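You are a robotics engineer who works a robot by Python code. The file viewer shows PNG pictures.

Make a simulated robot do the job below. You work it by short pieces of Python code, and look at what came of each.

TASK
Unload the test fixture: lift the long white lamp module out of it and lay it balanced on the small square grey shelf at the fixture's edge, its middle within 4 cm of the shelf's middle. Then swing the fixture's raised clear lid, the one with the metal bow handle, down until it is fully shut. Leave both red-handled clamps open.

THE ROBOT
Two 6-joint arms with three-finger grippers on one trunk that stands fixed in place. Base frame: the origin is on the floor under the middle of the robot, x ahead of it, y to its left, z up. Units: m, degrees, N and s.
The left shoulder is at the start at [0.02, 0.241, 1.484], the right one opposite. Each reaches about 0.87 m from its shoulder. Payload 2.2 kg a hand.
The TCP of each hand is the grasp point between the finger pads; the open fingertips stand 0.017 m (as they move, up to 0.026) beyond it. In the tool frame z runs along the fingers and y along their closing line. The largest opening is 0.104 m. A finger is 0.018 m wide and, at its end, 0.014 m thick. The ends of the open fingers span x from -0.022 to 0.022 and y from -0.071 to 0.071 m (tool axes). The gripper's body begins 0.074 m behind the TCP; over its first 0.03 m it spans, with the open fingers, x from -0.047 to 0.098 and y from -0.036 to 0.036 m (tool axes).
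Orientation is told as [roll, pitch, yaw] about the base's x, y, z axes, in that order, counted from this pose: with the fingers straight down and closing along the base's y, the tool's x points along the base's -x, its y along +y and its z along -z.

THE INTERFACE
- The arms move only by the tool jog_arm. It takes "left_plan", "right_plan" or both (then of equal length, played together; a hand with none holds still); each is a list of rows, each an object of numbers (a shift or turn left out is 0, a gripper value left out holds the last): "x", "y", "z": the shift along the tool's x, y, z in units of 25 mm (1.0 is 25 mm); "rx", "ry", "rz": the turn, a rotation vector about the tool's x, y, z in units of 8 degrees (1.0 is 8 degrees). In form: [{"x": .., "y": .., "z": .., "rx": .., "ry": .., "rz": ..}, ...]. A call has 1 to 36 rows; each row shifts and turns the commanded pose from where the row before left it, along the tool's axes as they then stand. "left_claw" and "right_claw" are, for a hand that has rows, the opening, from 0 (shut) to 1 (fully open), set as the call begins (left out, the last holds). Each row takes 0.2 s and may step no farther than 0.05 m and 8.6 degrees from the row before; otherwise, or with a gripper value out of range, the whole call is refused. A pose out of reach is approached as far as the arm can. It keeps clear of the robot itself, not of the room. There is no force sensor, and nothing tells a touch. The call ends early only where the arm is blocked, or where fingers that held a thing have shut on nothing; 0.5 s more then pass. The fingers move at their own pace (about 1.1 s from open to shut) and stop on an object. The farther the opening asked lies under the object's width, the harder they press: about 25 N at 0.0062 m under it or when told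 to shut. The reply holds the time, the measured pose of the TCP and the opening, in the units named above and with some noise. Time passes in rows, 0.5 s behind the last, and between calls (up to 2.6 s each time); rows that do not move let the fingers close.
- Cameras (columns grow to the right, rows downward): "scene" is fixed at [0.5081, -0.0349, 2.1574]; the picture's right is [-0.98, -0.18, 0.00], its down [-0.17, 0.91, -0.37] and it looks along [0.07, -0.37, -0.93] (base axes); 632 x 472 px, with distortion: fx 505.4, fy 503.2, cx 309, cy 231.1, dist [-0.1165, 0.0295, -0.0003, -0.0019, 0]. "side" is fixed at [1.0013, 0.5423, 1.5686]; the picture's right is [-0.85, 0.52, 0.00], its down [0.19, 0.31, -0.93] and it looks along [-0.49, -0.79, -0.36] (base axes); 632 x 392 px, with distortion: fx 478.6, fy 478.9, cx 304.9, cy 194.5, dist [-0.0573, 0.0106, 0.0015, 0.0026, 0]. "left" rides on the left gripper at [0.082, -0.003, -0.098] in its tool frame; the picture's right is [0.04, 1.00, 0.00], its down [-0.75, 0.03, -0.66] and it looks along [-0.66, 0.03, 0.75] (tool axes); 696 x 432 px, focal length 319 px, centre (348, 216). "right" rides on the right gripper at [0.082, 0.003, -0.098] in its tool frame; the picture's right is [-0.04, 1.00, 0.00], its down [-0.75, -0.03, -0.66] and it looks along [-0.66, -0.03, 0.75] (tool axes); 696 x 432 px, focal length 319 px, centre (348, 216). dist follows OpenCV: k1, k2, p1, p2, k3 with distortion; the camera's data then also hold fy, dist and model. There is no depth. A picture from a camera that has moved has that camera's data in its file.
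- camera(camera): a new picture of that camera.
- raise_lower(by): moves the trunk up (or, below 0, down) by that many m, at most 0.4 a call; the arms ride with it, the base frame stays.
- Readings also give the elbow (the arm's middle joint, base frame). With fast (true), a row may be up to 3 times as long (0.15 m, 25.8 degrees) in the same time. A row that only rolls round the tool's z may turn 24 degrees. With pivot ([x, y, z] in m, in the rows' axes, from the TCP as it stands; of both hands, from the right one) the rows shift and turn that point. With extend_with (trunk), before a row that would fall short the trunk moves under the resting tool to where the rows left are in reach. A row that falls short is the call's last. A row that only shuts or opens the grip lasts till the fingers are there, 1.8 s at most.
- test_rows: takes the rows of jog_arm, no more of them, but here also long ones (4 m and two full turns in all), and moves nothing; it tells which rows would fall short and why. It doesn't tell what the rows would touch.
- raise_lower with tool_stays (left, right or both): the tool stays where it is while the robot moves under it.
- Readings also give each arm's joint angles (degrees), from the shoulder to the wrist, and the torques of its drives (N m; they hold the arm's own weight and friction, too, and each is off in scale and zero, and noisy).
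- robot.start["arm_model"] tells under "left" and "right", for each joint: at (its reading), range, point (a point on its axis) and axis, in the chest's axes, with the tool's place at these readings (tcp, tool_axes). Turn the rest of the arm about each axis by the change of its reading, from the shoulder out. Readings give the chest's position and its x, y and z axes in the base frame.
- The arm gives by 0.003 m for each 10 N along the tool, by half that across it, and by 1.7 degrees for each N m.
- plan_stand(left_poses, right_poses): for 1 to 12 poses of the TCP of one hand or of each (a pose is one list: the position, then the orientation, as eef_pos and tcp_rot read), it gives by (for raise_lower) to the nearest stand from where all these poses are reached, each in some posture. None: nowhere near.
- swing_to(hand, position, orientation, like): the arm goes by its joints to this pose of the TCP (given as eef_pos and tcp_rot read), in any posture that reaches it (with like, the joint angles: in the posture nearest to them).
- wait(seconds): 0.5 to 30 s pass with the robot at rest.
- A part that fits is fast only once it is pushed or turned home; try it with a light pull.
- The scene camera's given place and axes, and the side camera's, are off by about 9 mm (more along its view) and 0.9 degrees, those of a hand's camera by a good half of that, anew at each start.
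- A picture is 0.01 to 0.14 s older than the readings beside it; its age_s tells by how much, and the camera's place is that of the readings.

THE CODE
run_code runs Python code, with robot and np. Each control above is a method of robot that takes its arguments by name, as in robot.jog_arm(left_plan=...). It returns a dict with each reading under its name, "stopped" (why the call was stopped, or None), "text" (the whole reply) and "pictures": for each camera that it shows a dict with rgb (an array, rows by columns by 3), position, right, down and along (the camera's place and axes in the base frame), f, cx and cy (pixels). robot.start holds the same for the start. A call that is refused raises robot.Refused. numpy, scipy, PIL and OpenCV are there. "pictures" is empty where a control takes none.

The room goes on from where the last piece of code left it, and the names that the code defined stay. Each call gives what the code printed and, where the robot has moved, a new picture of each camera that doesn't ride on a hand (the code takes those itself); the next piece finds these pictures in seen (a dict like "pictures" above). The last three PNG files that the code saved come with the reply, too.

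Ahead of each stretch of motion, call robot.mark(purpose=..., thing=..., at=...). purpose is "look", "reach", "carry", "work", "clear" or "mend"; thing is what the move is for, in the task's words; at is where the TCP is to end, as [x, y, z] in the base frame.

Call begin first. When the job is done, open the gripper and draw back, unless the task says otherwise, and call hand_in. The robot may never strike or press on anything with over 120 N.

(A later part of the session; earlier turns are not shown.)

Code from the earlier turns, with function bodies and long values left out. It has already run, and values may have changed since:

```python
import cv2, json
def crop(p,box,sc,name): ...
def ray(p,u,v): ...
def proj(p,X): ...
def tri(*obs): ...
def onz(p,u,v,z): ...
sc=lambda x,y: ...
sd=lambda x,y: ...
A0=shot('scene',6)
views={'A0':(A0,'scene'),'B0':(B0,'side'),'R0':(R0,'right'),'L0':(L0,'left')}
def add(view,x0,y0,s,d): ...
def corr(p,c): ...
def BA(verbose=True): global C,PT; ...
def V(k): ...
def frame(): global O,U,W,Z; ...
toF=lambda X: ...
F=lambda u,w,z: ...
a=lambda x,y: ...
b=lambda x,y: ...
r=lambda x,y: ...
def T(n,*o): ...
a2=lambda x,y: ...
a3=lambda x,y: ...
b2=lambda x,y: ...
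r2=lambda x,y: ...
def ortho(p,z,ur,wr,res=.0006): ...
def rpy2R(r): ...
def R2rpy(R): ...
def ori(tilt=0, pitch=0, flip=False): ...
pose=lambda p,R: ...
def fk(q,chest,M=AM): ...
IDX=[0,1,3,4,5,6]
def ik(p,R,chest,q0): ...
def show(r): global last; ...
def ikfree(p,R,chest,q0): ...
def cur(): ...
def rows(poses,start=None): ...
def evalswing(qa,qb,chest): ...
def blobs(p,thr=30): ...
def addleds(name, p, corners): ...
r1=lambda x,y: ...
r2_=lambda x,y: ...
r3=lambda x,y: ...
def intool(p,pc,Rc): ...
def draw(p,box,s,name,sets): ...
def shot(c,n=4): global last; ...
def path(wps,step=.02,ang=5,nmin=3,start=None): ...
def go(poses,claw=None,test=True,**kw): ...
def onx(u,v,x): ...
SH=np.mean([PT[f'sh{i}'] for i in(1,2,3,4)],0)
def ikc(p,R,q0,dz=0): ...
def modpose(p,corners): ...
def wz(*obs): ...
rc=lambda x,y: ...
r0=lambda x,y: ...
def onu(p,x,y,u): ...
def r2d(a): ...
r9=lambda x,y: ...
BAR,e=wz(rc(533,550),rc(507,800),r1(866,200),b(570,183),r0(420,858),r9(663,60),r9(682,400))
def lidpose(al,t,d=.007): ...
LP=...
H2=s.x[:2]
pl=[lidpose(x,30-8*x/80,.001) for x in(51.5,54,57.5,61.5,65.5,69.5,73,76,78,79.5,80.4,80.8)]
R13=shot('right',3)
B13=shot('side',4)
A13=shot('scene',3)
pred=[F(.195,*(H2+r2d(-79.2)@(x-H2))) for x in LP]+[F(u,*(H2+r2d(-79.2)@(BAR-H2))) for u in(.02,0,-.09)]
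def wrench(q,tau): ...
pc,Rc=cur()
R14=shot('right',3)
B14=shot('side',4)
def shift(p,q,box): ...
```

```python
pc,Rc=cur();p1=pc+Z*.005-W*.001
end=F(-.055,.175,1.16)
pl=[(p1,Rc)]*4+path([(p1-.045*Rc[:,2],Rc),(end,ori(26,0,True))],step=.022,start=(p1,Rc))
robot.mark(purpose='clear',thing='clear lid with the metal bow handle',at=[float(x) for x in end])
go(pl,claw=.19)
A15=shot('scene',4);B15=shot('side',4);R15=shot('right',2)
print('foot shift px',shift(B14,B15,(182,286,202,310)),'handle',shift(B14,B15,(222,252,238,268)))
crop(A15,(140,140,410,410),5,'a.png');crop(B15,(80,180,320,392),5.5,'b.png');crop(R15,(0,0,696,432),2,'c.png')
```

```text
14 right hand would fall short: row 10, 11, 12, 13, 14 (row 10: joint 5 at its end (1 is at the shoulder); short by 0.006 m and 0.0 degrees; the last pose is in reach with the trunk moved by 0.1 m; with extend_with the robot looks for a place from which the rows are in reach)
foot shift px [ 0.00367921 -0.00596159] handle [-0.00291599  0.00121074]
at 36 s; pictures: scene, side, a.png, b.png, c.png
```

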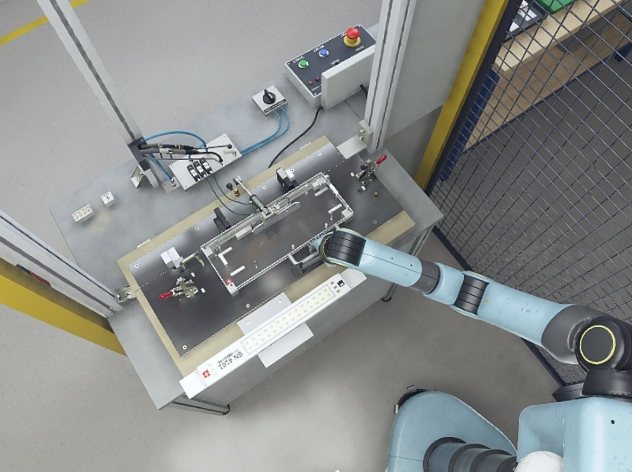

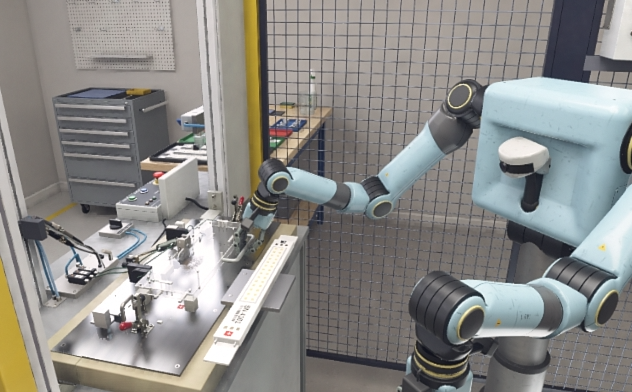

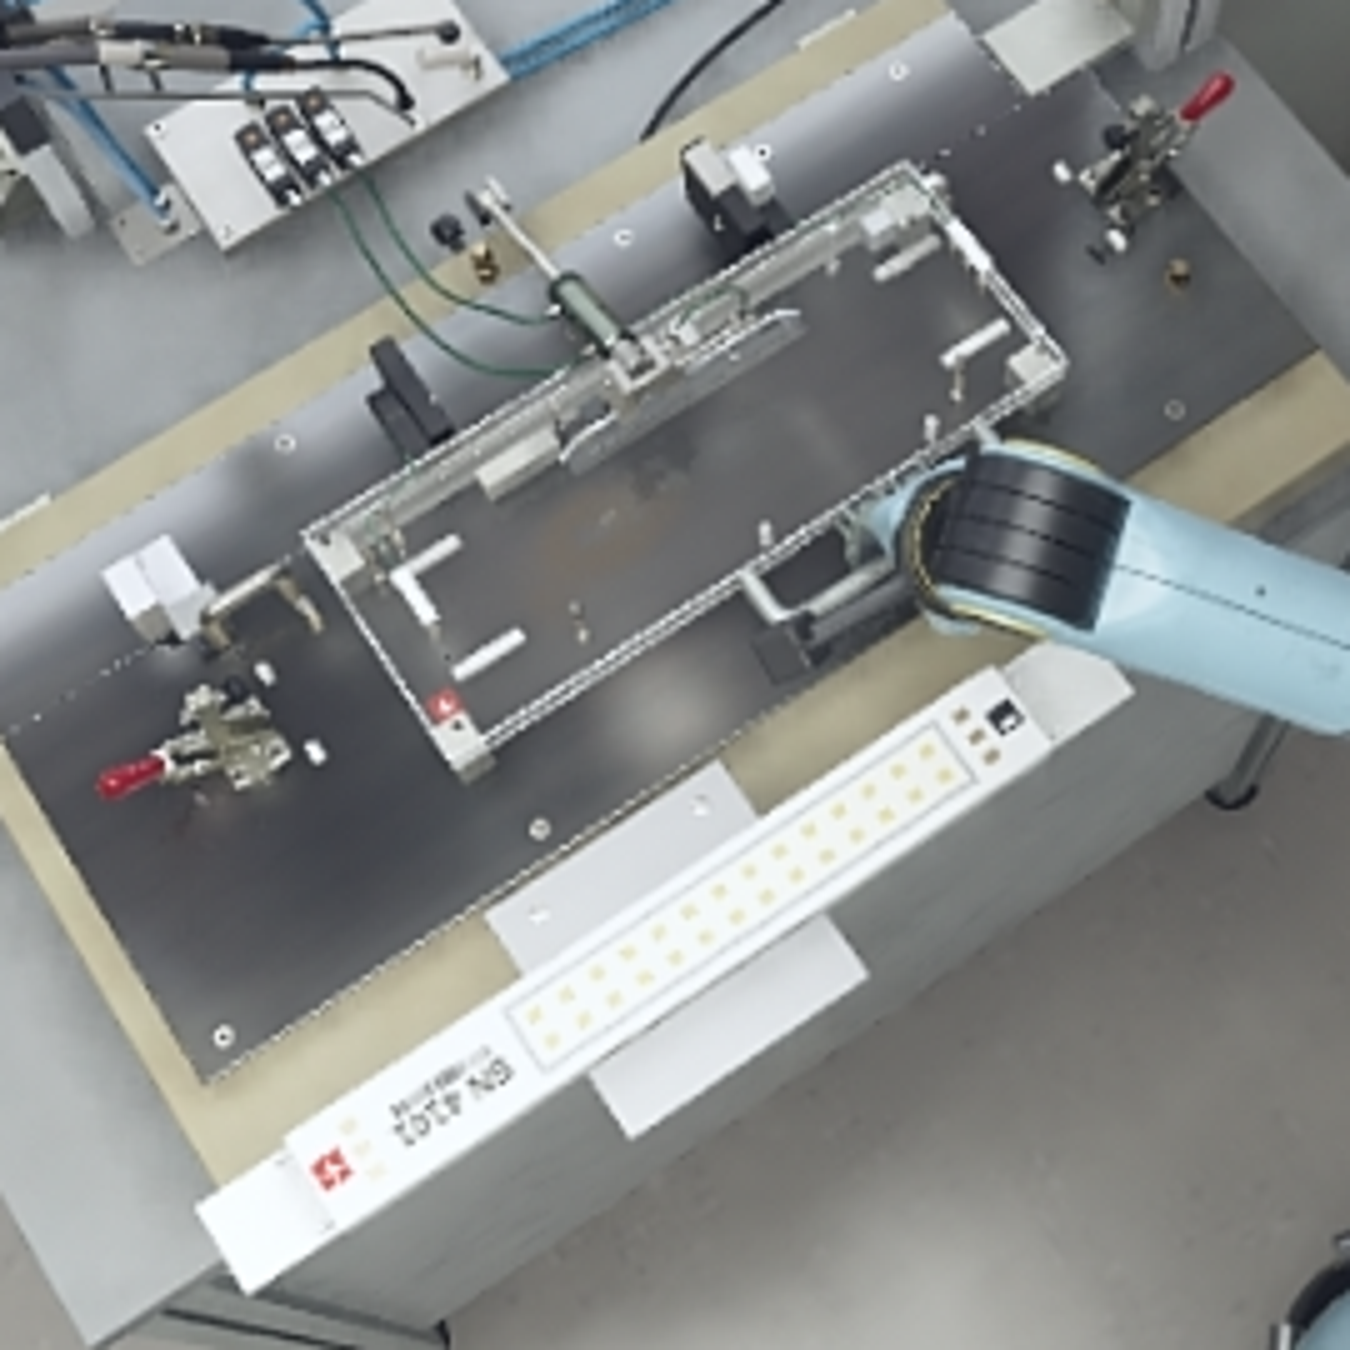

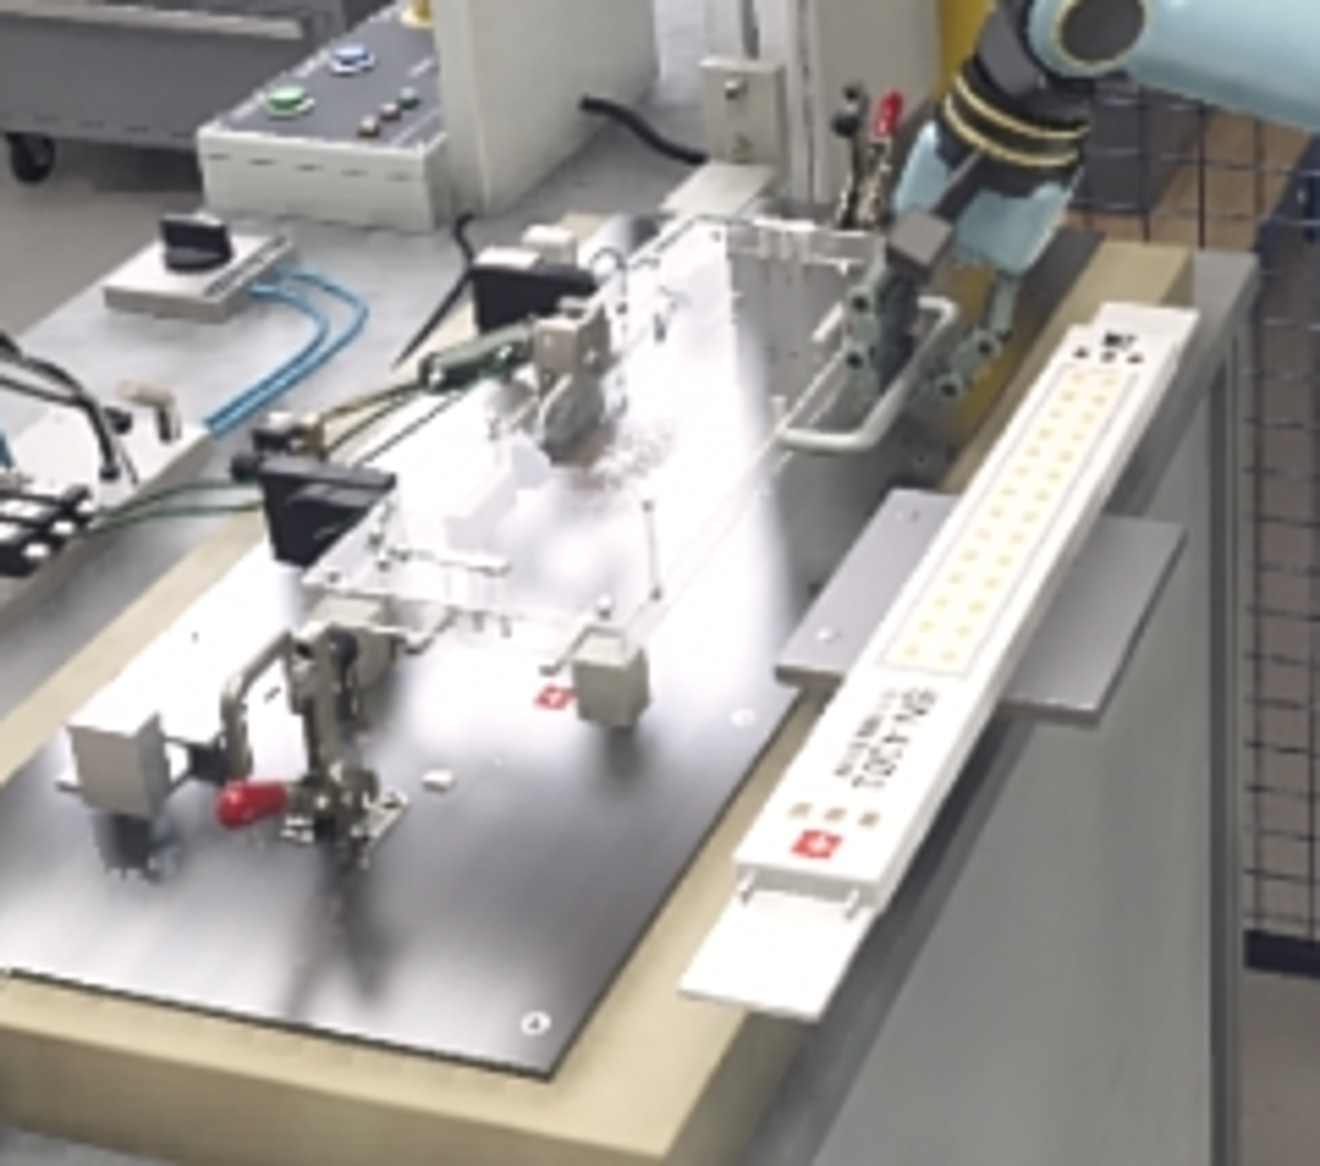

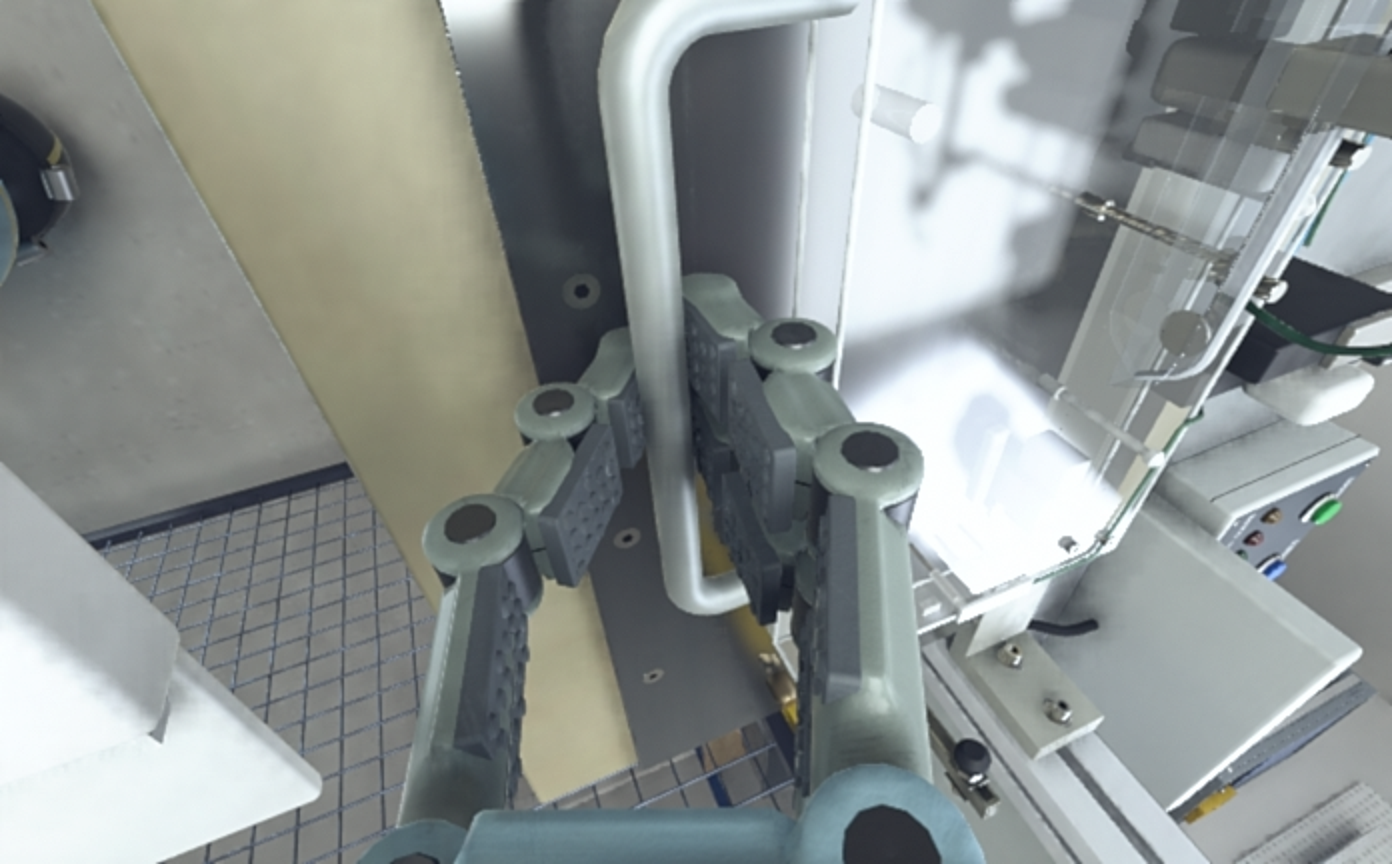

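```python
pc,Rc=cur();p1=pc+Z*.005-W*.001
mid=(F(-.048,.142,1.11),ori(35,0,True));end=(F(-.055,.145,1.19),ori(48,0,True))
pl=[(p1,Rc)]*4+path([(p1-.042*Rc[:,2],Rc),mid],step=.02,start=(p1,Rc));pl2=path([end],step=.02,nmin=6,start=mid)
tx=robot.test_rows(right_plan=rows(pl+pl2))['text'];print(tx)
if 'fall short' not in tx:
    robot.mark(purpose='clear',thing='clear lid with the metal bow handle',at=[float(x) for x in end[0]])
    go(pl,claw=.19,test=False)
    if last['stopped'] is None:go(pl2,claw=1.0,test=False)
    A15=shot('scene',4);B15=shot('side',4);R15=shot('right',2)
    print('foot shift px',shift(B14,B15,(182,286,202,310)),'handle',shift(B14,B15,(222,252,238,268)))
    print('clamps',shift(A0,A15,(155,275,198,305)),shift(A0,A15,(357,150,392,185)))
    views['A15']=(A15,'scene');views['B15']=(B15,'side')
    e1=tri((V('A15'),140+331/5,140+1169/5),(V('B15'),80+817/5.5,180+844/5.5))[0];e2=tri((V('A15'),140+1003/5,140+717/5),(V('B15'),80+1120/5.5,180+339/5.5))[0]
    print('module ends',toF(e1),toF(e2),'offset from shelf middle',((e1+e2)/2-SH).round(4),'module shift',shift(B14,B15,(215,300,255,345)))
    crop(A15,(140,140,410,410),4,'a.png');crop(B15,(80,140,320,392),4.5,'b.png');crop(R15,(0,0,696,432),1.5,'c.png')
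```

```text
every row is in reach
stopped None t 38.8 F [-0.0483  0.1436  1.1059] [34.2, -0.3, -134.2] grip 0.0195 
 q [28.6, 24.2, 0.0, 107.2, 0.9, -109.0, 128.0] tau [16.73, 5.4, -0.24, 6.14, -0.74, 0.83, -0.07] chest [0.0034, -0.0006, 1.3459]
stopped None t 40.3 F [-0.0555  0.1464  1.1896] [47.6, -0.3, -134.5] grip 0.104 
 q [31.4, 23.7, 0.0, 116.7, -8.3, -110.2, 123.4] tau [16.8, 5.04, -0.27, 5.11, -0.8, 1.01, -0.04] chest [0.0031, -0.0006, 1.3459]
foot shift px [ 0.0134911  -0.00079315] handle [0.00526317 0.01827994]
clamps [-0.03026405 -0.02681842] [0.01172154 0.00346265]
module ends [0.3371 0.2176 1.036 ] [-0.0251  0.2185  1.0371] offset from shelf middle [-0.0017  0.0001  0.0174] module shift [-0.00462588 -0.00163543]
at 40 s; pictures: scene, side, a.png, b.png, c.png
```

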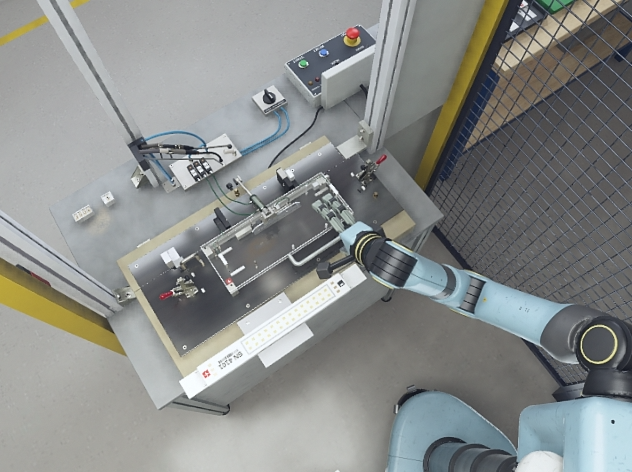

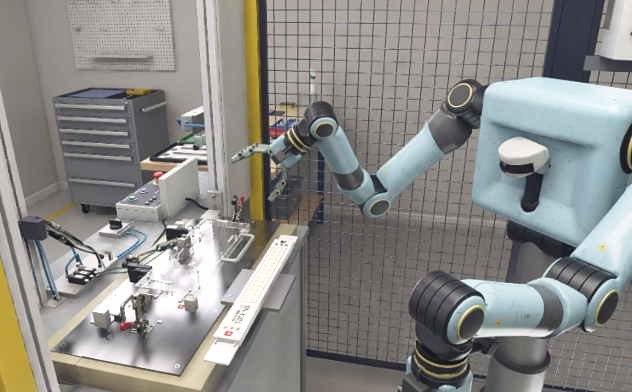

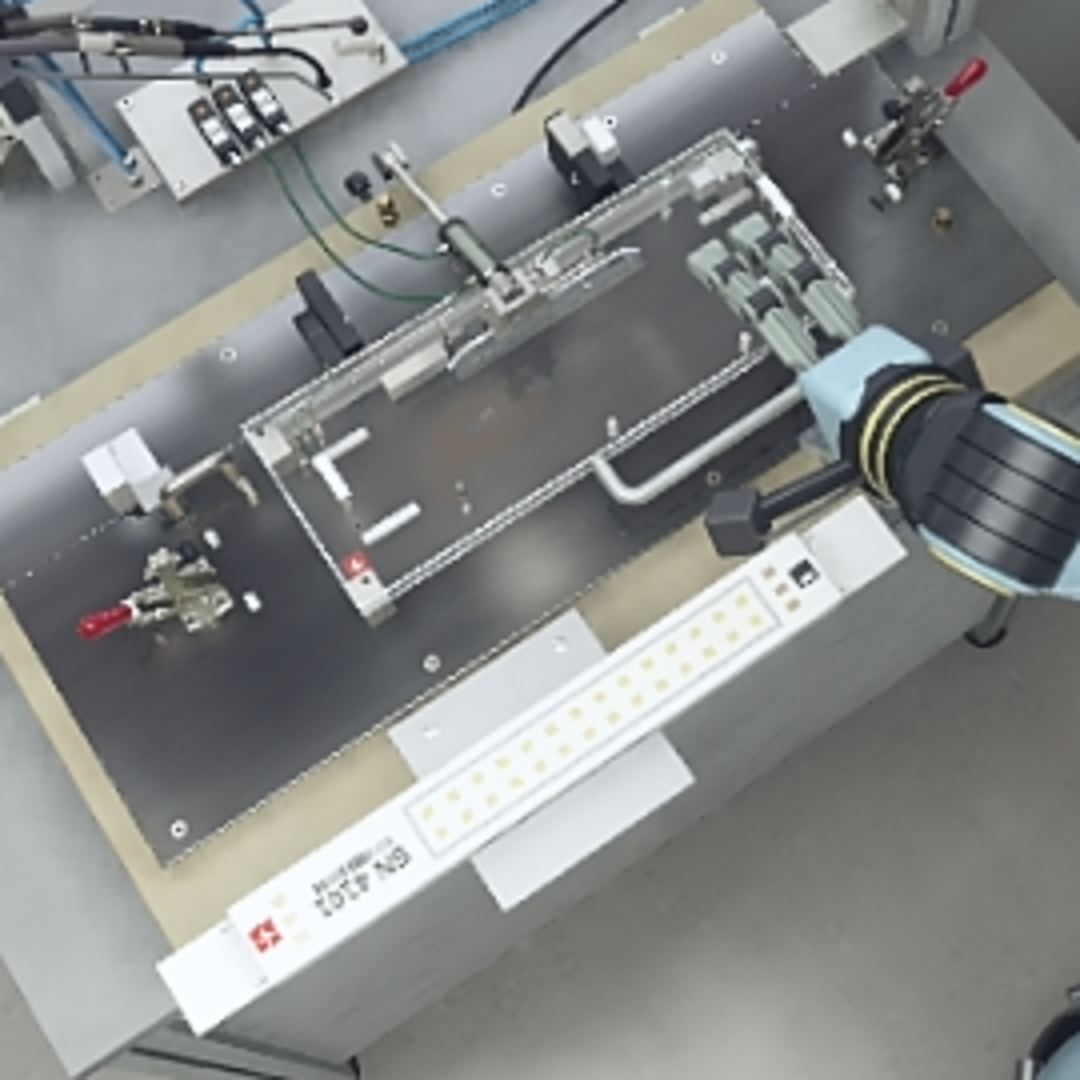

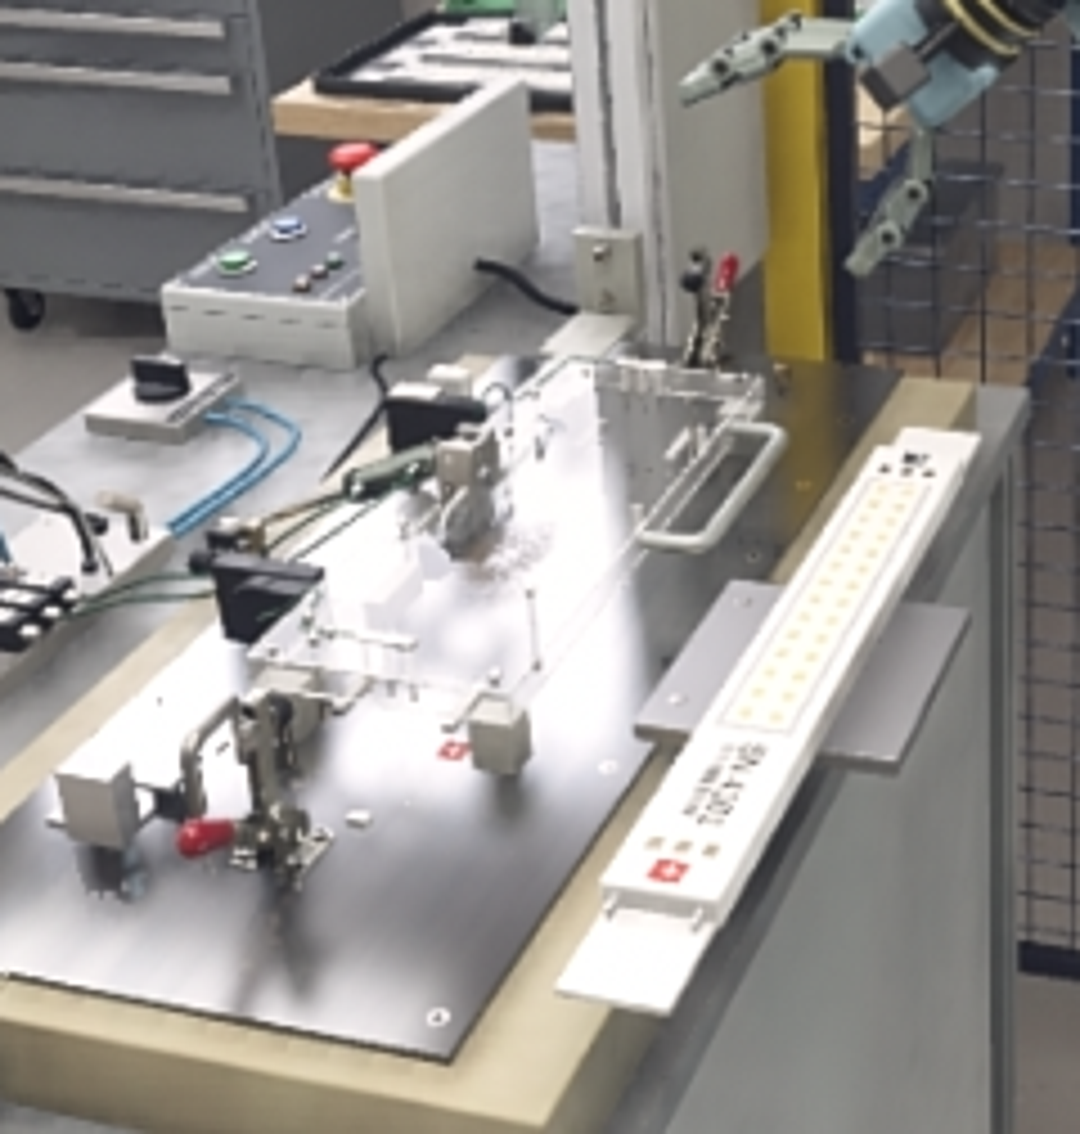

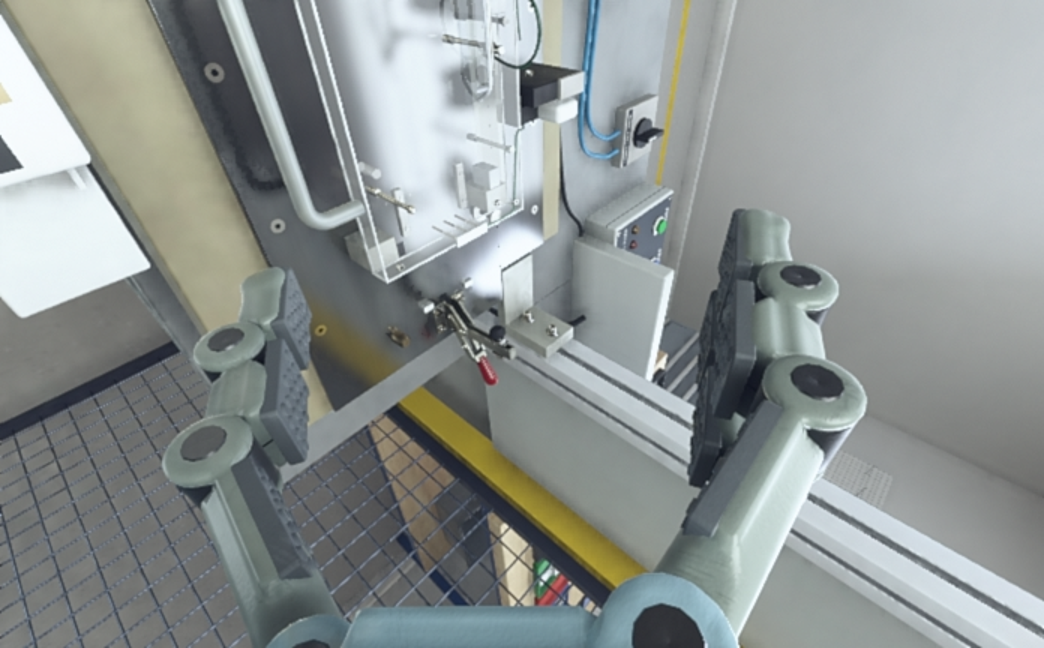

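Request:
hand_in()

```text
Handed in.
```

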